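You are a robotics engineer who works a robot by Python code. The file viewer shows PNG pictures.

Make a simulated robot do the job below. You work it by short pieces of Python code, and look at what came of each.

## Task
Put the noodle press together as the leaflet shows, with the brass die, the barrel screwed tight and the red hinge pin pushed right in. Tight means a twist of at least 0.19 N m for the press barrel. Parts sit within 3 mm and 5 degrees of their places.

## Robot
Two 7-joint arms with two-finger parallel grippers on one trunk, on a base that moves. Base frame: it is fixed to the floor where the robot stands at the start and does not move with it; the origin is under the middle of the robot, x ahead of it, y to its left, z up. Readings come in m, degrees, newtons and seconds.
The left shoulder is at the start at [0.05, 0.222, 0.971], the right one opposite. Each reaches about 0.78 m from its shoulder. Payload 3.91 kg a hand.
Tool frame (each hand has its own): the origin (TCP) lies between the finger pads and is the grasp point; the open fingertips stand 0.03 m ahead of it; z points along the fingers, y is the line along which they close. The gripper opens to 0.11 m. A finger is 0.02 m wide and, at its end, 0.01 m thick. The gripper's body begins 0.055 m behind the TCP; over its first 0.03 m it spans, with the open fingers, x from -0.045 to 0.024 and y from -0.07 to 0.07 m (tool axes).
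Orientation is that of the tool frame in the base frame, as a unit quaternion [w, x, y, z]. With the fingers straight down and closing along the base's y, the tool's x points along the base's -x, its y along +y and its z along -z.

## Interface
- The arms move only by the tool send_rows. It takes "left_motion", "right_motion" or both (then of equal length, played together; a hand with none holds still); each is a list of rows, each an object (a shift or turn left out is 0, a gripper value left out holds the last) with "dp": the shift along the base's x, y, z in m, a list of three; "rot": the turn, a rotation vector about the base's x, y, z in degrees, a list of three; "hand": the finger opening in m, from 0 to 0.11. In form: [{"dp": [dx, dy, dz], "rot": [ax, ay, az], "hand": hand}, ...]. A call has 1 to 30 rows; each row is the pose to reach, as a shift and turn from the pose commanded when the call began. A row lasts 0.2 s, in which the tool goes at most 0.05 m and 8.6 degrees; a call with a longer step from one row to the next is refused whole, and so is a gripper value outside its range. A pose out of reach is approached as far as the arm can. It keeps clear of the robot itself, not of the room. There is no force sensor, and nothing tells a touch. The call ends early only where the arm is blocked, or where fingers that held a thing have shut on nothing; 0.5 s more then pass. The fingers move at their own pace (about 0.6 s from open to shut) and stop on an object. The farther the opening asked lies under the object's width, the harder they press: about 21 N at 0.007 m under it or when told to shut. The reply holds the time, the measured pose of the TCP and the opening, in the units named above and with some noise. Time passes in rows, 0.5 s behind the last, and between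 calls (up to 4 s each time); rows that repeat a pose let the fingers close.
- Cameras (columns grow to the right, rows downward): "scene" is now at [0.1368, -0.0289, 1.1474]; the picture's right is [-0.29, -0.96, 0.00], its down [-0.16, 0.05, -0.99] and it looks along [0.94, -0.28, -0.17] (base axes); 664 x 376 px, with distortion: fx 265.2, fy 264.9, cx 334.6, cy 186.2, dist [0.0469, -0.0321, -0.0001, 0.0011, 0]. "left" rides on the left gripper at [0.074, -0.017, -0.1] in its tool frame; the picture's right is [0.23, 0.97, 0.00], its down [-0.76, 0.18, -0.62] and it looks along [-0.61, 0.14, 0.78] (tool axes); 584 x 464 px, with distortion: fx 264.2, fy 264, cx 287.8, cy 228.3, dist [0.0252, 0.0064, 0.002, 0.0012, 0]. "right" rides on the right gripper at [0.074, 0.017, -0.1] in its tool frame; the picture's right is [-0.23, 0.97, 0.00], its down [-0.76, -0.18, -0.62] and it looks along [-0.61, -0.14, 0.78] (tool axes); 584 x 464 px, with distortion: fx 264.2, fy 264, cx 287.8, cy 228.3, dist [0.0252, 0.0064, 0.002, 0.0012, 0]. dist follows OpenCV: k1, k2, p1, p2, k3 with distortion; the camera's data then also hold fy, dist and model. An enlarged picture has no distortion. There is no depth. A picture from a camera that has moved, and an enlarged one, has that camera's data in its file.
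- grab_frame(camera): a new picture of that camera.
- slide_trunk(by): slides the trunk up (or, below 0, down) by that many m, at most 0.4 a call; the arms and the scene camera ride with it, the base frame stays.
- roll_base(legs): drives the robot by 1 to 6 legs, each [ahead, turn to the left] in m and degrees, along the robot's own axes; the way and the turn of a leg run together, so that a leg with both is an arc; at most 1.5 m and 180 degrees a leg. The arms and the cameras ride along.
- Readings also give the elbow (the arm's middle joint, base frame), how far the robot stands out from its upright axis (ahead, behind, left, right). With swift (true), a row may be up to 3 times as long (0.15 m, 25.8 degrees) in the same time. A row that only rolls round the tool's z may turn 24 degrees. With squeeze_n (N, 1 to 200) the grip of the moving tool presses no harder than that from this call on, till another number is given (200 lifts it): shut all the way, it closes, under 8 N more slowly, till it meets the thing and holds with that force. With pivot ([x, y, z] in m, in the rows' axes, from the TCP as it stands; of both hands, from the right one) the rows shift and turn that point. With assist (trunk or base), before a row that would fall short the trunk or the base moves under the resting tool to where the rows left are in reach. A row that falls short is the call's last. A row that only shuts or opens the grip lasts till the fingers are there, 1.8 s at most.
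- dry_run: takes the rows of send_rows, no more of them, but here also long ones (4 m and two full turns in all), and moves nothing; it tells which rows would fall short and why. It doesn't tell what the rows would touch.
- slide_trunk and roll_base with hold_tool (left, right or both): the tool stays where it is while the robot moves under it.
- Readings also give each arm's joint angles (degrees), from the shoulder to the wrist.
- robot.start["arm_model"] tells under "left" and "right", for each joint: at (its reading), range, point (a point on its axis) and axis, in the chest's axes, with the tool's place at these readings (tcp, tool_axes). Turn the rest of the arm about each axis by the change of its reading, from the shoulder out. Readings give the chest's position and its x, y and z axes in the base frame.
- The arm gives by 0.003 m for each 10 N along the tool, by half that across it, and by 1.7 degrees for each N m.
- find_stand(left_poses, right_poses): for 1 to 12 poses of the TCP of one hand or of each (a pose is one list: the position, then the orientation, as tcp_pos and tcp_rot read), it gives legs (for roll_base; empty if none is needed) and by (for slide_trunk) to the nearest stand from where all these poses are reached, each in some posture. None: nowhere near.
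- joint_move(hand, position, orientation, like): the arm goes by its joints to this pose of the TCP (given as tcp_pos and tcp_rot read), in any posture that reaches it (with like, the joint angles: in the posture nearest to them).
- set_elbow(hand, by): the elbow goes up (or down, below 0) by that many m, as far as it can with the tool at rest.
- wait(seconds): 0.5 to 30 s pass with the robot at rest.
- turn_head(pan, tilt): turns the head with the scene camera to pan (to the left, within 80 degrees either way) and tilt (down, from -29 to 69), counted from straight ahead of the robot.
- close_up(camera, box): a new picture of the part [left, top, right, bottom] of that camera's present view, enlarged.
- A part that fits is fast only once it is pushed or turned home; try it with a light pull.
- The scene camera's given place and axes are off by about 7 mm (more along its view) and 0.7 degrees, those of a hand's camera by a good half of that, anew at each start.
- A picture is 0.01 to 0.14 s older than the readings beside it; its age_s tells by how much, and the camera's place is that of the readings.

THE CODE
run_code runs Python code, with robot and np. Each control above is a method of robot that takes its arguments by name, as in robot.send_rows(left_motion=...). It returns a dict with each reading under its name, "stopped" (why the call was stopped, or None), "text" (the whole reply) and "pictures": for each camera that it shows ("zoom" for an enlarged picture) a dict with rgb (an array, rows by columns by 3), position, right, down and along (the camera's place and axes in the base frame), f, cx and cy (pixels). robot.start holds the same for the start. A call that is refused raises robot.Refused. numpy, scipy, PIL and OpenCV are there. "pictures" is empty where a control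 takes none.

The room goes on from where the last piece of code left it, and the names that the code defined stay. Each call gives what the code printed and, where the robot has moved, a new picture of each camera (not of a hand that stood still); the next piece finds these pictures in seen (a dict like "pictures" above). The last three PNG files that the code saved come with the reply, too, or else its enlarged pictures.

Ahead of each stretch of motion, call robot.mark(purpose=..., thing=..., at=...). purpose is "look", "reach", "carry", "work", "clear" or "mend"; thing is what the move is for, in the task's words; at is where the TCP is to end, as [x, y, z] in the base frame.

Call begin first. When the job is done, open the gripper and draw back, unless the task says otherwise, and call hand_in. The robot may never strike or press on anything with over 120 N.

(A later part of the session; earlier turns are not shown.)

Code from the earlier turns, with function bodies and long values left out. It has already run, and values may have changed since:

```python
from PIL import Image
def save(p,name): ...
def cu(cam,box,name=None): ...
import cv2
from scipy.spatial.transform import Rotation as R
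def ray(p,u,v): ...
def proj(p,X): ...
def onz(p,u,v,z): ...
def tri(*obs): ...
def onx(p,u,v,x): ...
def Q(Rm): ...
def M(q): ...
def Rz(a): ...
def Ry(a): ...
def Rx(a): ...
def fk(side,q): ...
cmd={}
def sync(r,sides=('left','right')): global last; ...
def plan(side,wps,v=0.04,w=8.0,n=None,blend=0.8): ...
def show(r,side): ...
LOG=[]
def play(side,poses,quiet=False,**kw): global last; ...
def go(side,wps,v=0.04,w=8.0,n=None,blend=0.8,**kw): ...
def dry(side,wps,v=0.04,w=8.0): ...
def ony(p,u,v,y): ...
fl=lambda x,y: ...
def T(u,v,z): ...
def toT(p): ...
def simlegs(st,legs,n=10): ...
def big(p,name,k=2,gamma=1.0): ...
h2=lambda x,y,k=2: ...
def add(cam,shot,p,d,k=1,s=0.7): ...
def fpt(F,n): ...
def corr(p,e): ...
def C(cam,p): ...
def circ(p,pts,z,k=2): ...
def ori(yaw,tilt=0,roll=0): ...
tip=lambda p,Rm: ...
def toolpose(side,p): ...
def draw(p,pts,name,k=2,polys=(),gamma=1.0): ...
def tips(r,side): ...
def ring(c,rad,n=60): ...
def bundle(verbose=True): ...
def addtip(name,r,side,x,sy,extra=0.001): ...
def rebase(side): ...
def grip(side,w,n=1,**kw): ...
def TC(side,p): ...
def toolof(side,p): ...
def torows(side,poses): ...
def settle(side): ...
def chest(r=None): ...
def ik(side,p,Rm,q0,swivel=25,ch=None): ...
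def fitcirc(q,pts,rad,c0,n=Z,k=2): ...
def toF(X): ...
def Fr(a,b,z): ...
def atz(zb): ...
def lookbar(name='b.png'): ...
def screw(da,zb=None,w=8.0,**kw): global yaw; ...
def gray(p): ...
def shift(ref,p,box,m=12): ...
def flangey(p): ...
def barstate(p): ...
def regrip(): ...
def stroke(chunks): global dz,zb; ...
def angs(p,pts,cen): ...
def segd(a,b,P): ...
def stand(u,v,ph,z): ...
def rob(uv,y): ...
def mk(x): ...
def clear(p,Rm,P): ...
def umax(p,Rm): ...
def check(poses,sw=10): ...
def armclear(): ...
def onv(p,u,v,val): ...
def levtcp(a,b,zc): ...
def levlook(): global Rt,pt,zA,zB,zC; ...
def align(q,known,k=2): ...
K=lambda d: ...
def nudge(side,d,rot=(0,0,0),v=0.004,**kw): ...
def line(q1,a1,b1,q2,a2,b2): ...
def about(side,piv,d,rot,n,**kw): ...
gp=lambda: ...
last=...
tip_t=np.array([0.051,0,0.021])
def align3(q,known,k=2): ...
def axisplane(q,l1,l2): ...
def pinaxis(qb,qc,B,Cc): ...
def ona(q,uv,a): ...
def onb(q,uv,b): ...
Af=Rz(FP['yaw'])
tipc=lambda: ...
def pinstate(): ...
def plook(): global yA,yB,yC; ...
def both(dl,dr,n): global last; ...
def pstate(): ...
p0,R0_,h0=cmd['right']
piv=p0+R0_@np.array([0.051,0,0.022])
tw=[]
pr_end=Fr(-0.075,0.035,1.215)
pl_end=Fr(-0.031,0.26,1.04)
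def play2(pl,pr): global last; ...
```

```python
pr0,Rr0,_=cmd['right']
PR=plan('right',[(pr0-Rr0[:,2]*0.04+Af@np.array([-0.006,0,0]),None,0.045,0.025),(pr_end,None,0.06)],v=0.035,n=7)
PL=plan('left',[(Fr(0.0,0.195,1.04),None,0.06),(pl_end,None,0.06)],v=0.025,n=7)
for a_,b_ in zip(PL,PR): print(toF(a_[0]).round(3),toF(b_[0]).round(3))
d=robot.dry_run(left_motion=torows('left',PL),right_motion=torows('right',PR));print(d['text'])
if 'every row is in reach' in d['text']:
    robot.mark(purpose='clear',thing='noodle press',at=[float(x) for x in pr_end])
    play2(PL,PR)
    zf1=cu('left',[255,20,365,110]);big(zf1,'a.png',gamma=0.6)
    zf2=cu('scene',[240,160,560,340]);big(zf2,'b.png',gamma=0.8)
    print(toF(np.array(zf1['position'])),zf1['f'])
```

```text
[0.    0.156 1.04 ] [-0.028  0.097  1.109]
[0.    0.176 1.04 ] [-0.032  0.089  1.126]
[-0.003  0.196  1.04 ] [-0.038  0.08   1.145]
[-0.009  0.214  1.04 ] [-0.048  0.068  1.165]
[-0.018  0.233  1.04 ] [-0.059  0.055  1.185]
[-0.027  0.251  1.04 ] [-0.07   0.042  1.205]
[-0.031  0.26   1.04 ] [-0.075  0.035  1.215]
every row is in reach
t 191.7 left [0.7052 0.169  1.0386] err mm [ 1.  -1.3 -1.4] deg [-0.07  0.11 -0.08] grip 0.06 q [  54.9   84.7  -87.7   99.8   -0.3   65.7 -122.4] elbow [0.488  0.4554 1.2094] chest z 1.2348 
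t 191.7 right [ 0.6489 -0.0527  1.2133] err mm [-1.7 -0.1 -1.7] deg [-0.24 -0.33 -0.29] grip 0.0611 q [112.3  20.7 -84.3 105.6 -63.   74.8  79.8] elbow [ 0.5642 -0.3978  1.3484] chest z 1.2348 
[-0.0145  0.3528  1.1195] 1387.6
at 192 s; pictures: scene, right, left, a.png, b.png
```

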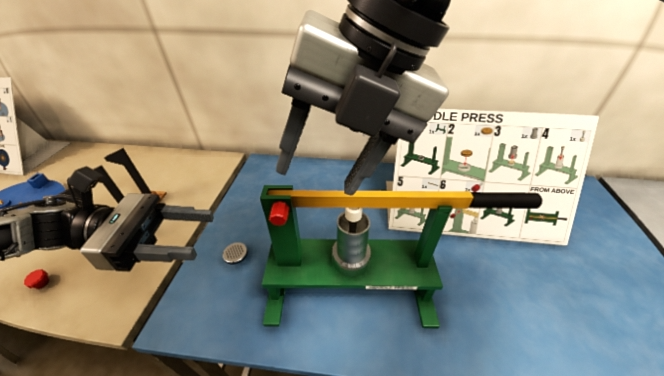

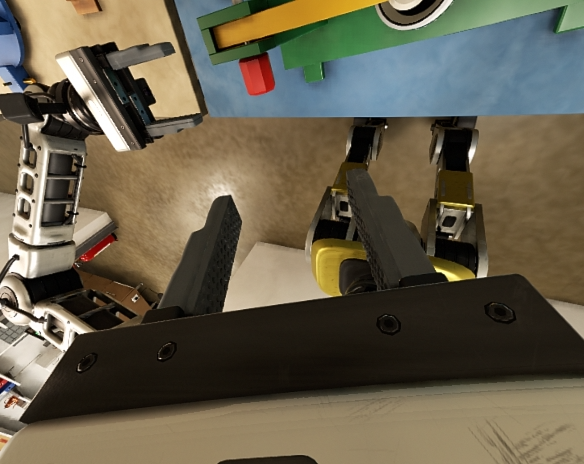

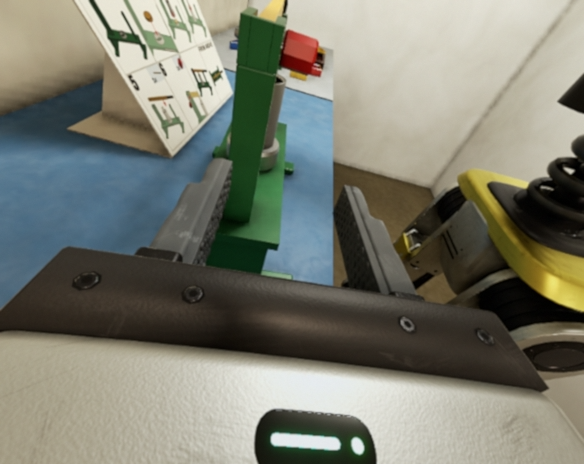

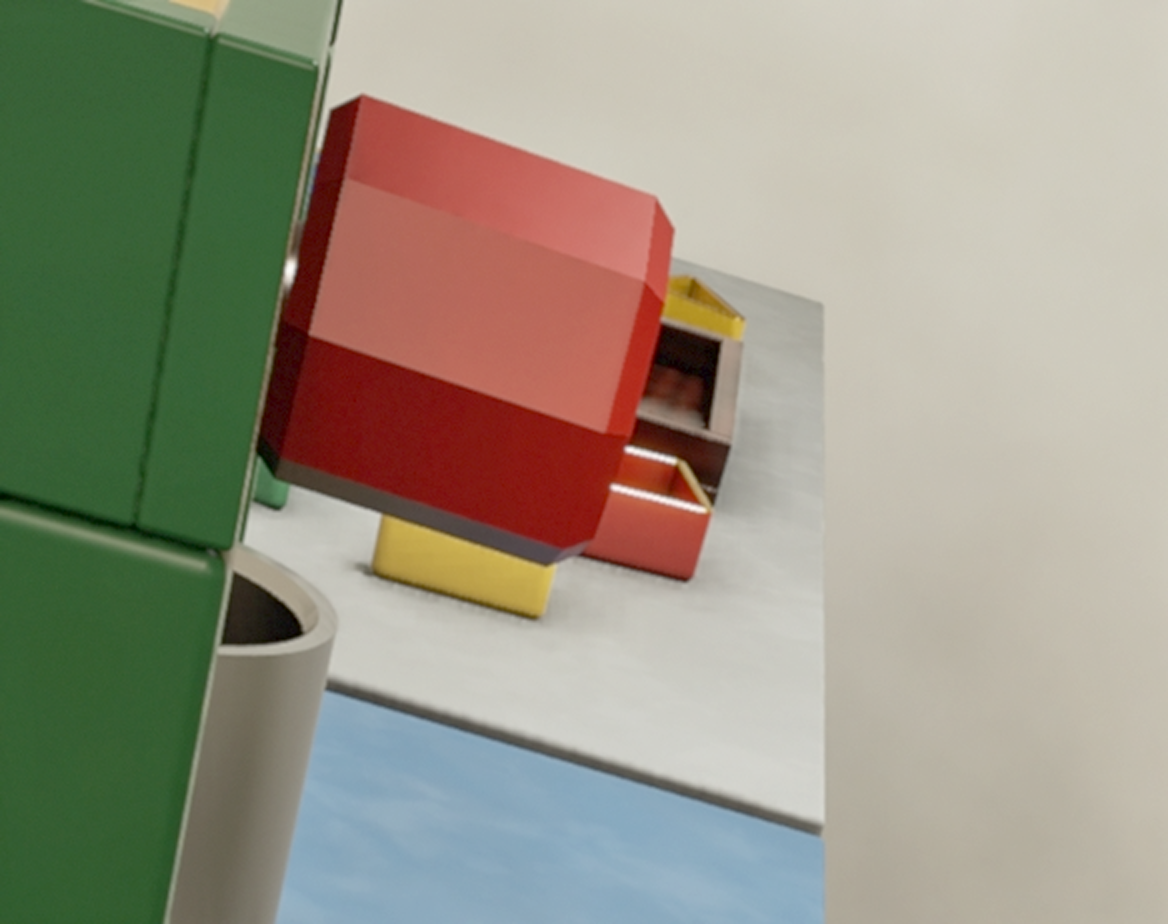

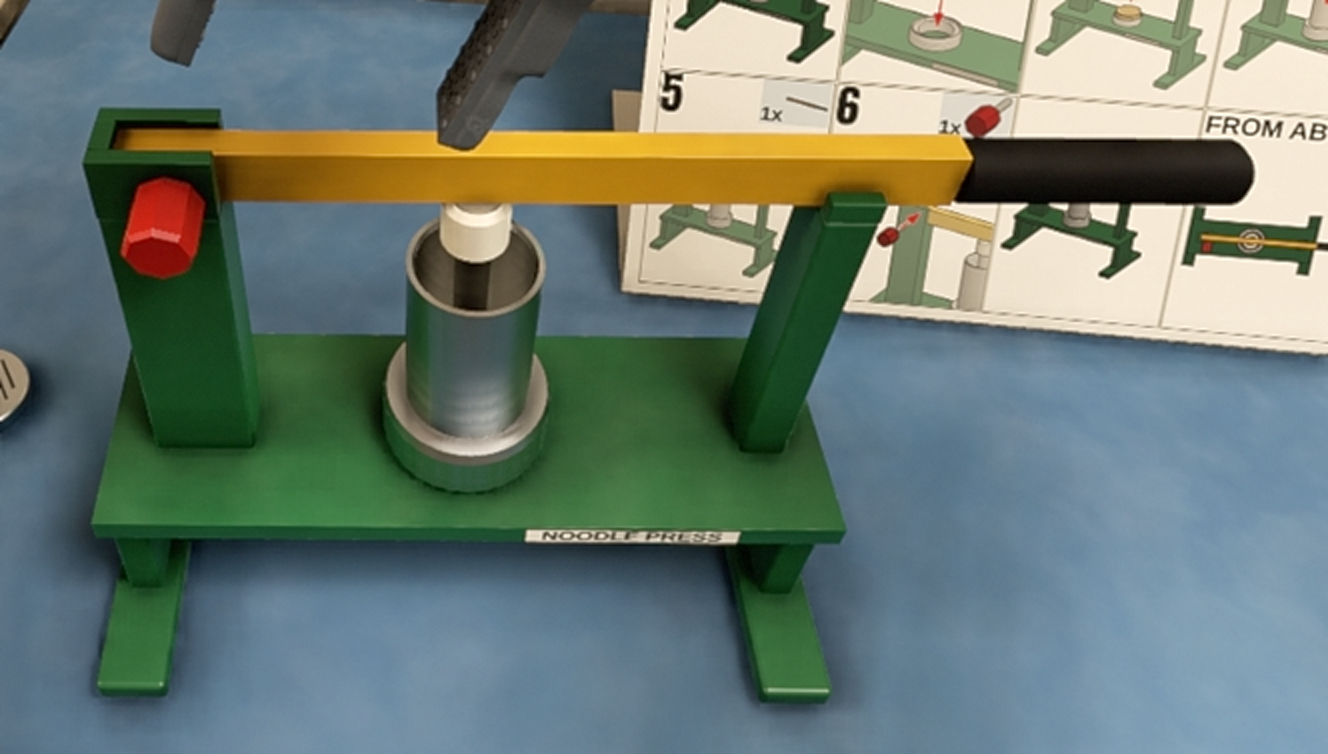

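```python
e1=onb(zf1,(308,335),0.122);e2=onb(zf1,(606,432),0.122);s1=onb(zf1,(0,495),0.138);s2=onb(zf1,(222,551),0.138)
ang=lambda u,v:np.degrees(np.arctan2(v[2]-u[2],abs(v[0]-u[0])))
print(e1,e2,'pin tilt',ang(e1,e2),'seam',ang(s1,s2))
g1=onb(zf1,(284,268),0.112);g2=onb(zf1,(295,271),0.112);print('gap mm',(g1-g2)[0]*1000)
big(cu('right',[185,0,300,105]),'a.png',gamma=0.7)
big(cu('scene',[315,185,395,280]),'b.png',gamma=0.8)
big(cu('scene',[415,180,480,225]),'c.png',gamma=0.7)
```

```text
[-0.016   0.122   1.0776] [-0.0382  0.122   1.0767] pin tilt -2.1336058191538645 seam 0.7018162586310867
gap mm 0.8170179874961193
at 192 s; pictures: a.png, b.png, c.png
```

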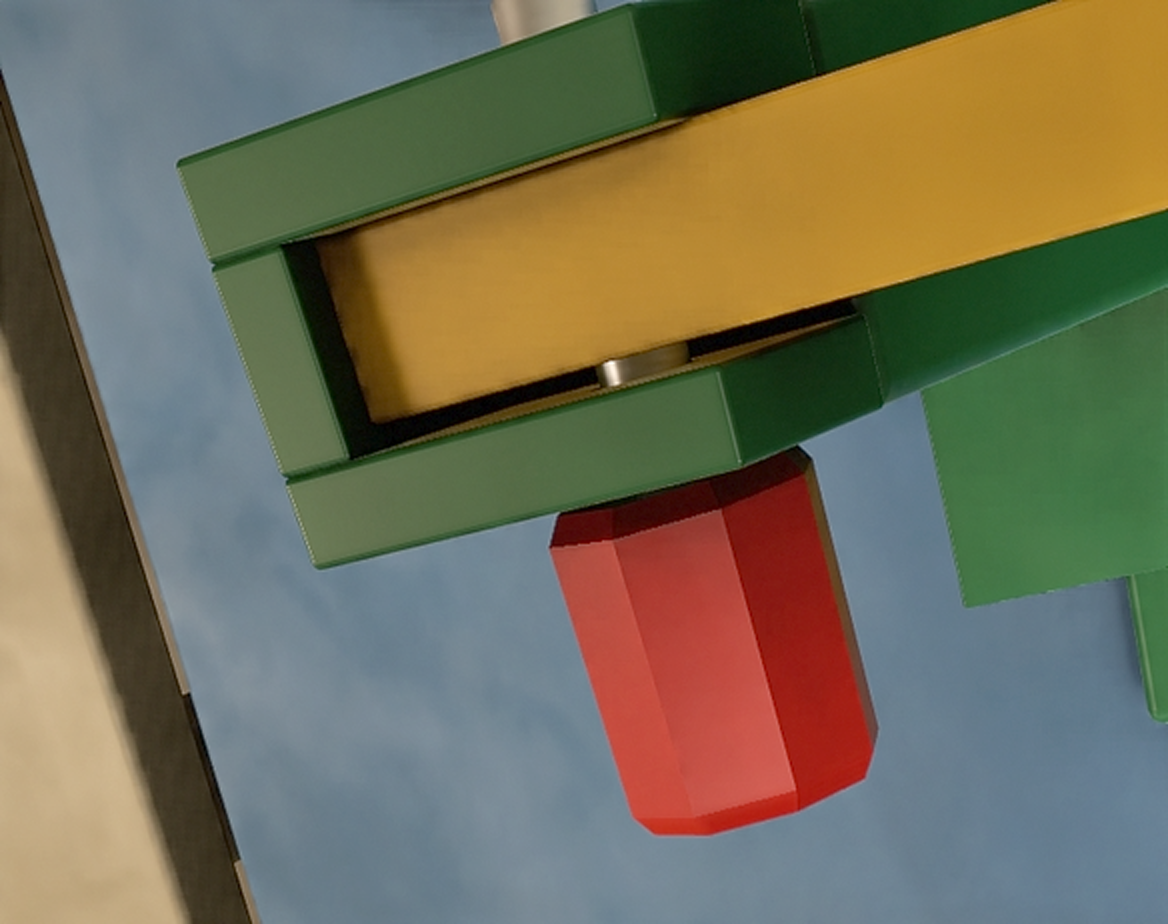

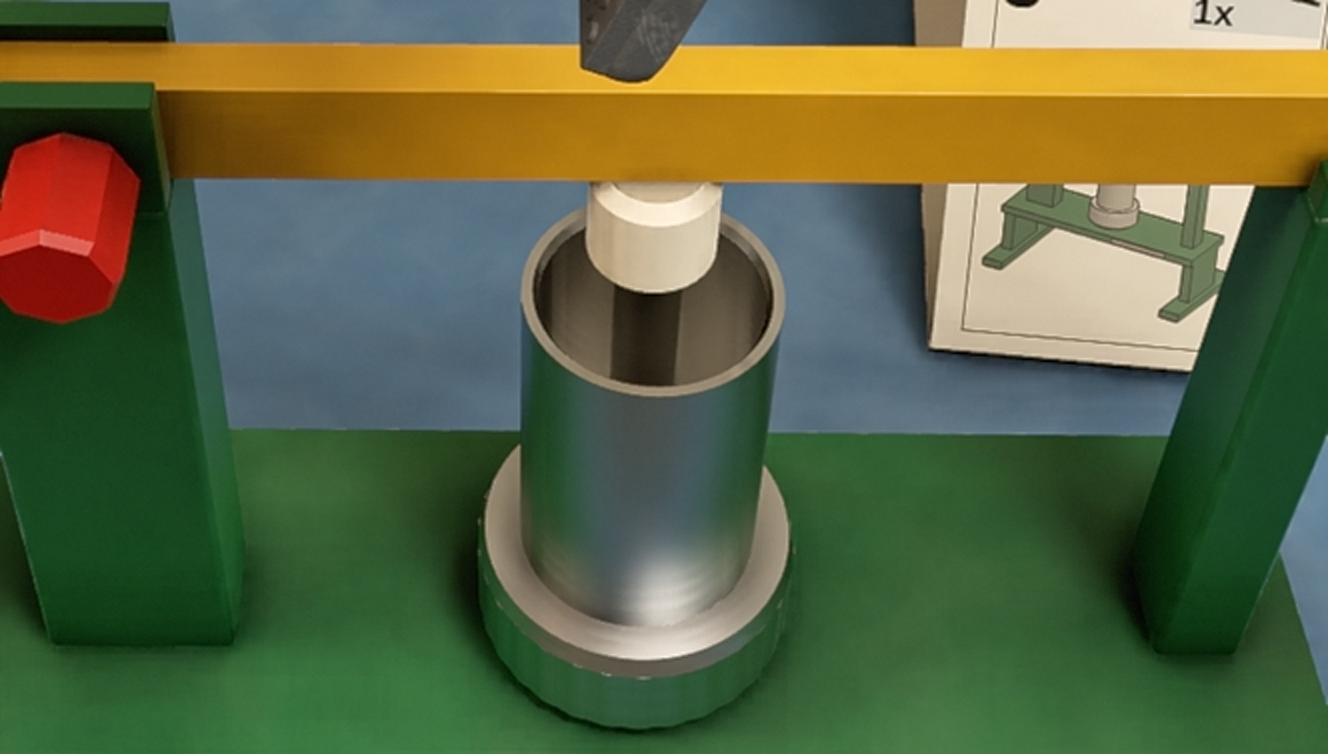

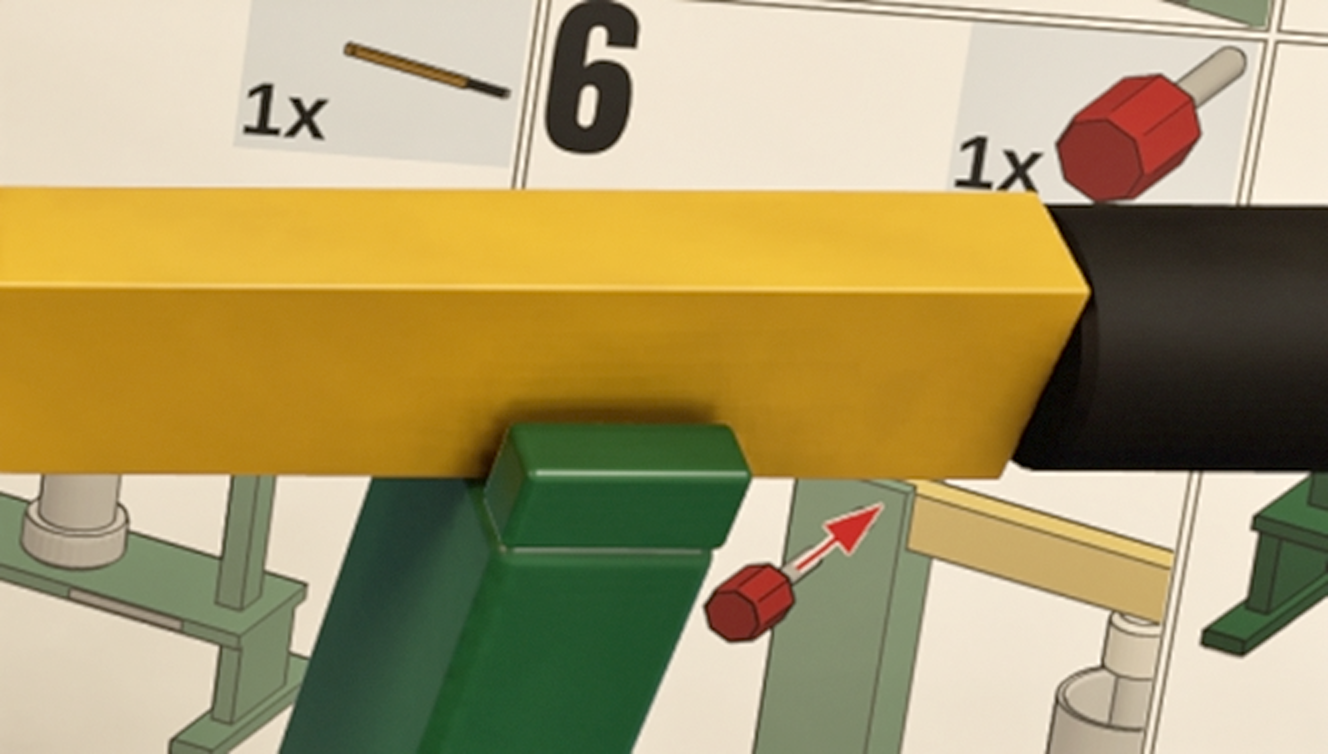

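```python
robot.wait(seconds=2)
zf3=cu('left',[255,20,365,110])
print('head',shift(zf1,zf3,(170,40,345,200)),'post',shift(zf1,zf3,(20,200,125,320)))
```

```text
head [0.5685 0.9313 0.9983] post [0.1756 0.9919 0.9882]
at 194 s; pictures: scene, 496_zoom.png
```

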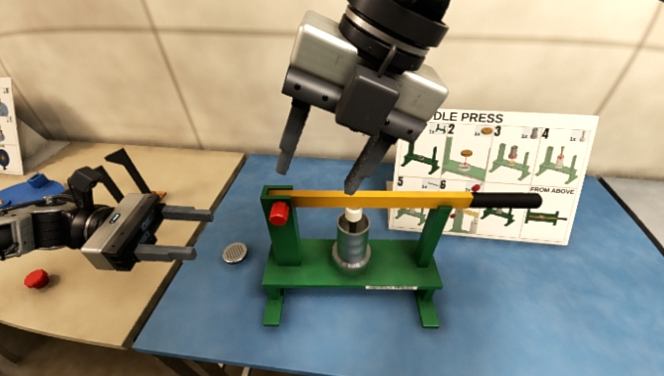

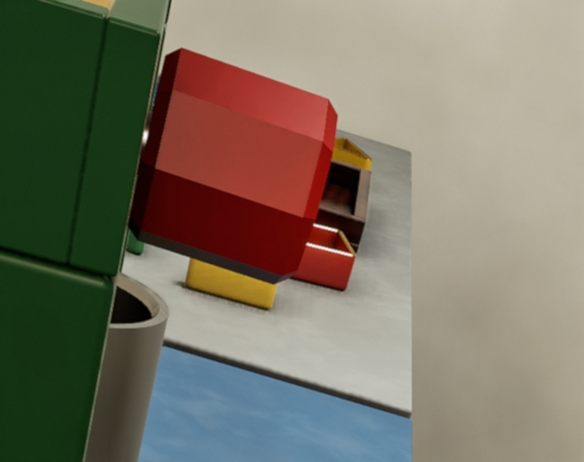

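```python
def ecc(a,b,mask):
    W=np.eye(2,3,dtype=np.float32);W[1,2]=1
    _,W=cv2.findTransformECC(gray(a).astype(np.float32),gray(b).astype(np.float32),W,cv2.MOTION_TRANSLATION,(3,200,1e-6),mask,5);return W[:,2]
m1=np.zeros(zf1['rgb'].shape[:2],np.uint8);cv2.fillPoly(m1,[np.array([[175,35],[345,90],[300,230],[145,200]])],1)
m2=np.zeros_like(m1);cv2.fillPoly(m2,[np.array([[5,5],[178,5],[170,40],[150,50],[118,260],[100,340],[5,340]])],1)
print(ecc(zf1,zf3,m1),ecc(zf1,zf3,m2))
cr=[cv2.resize((255*(z['rgb'][30:260,100:220]/255.)**0.5).astype(np.uint8),None,fx=4,fy=4,interpolation=cv2.INTER_CUBIC) for z in (zf1,zf3)]
Image.fromarray(np.hstack(cr)).save('a.png')
```

```text
[0.4648 0.85  ] [-0.023   0.8602]
at 194 s; pictures: a.png
```

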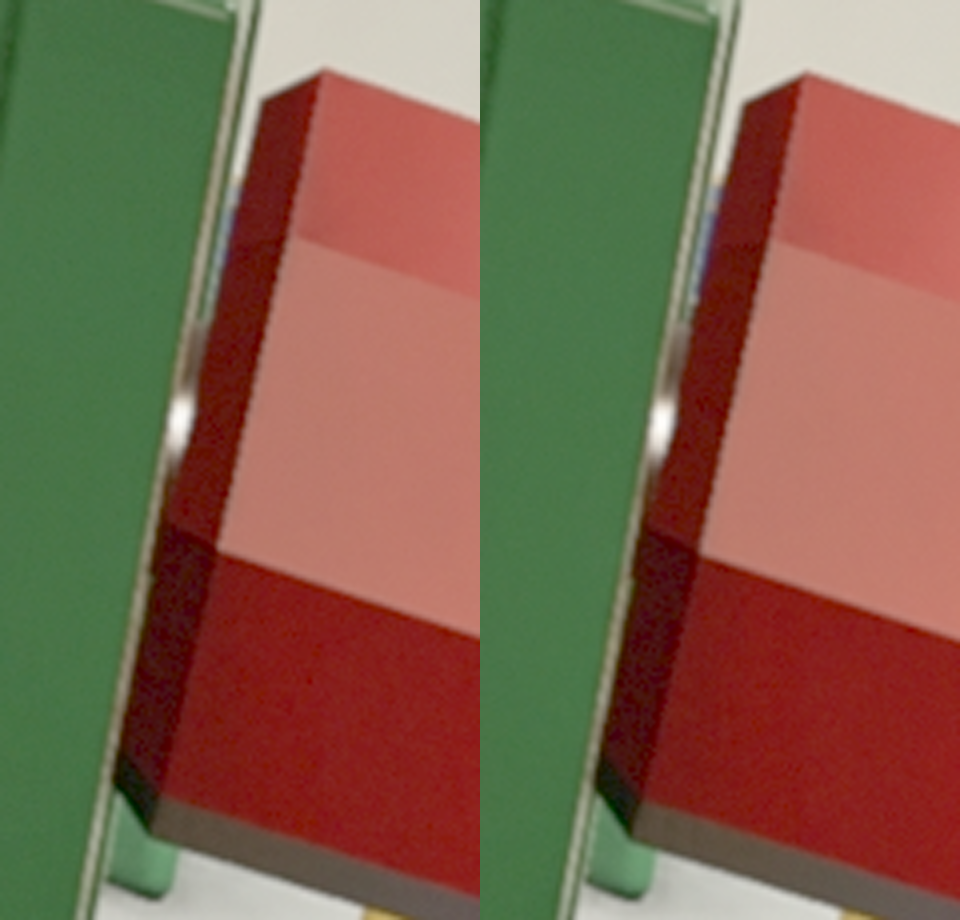

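Request:
hand_in()

```text
Handed in.
```

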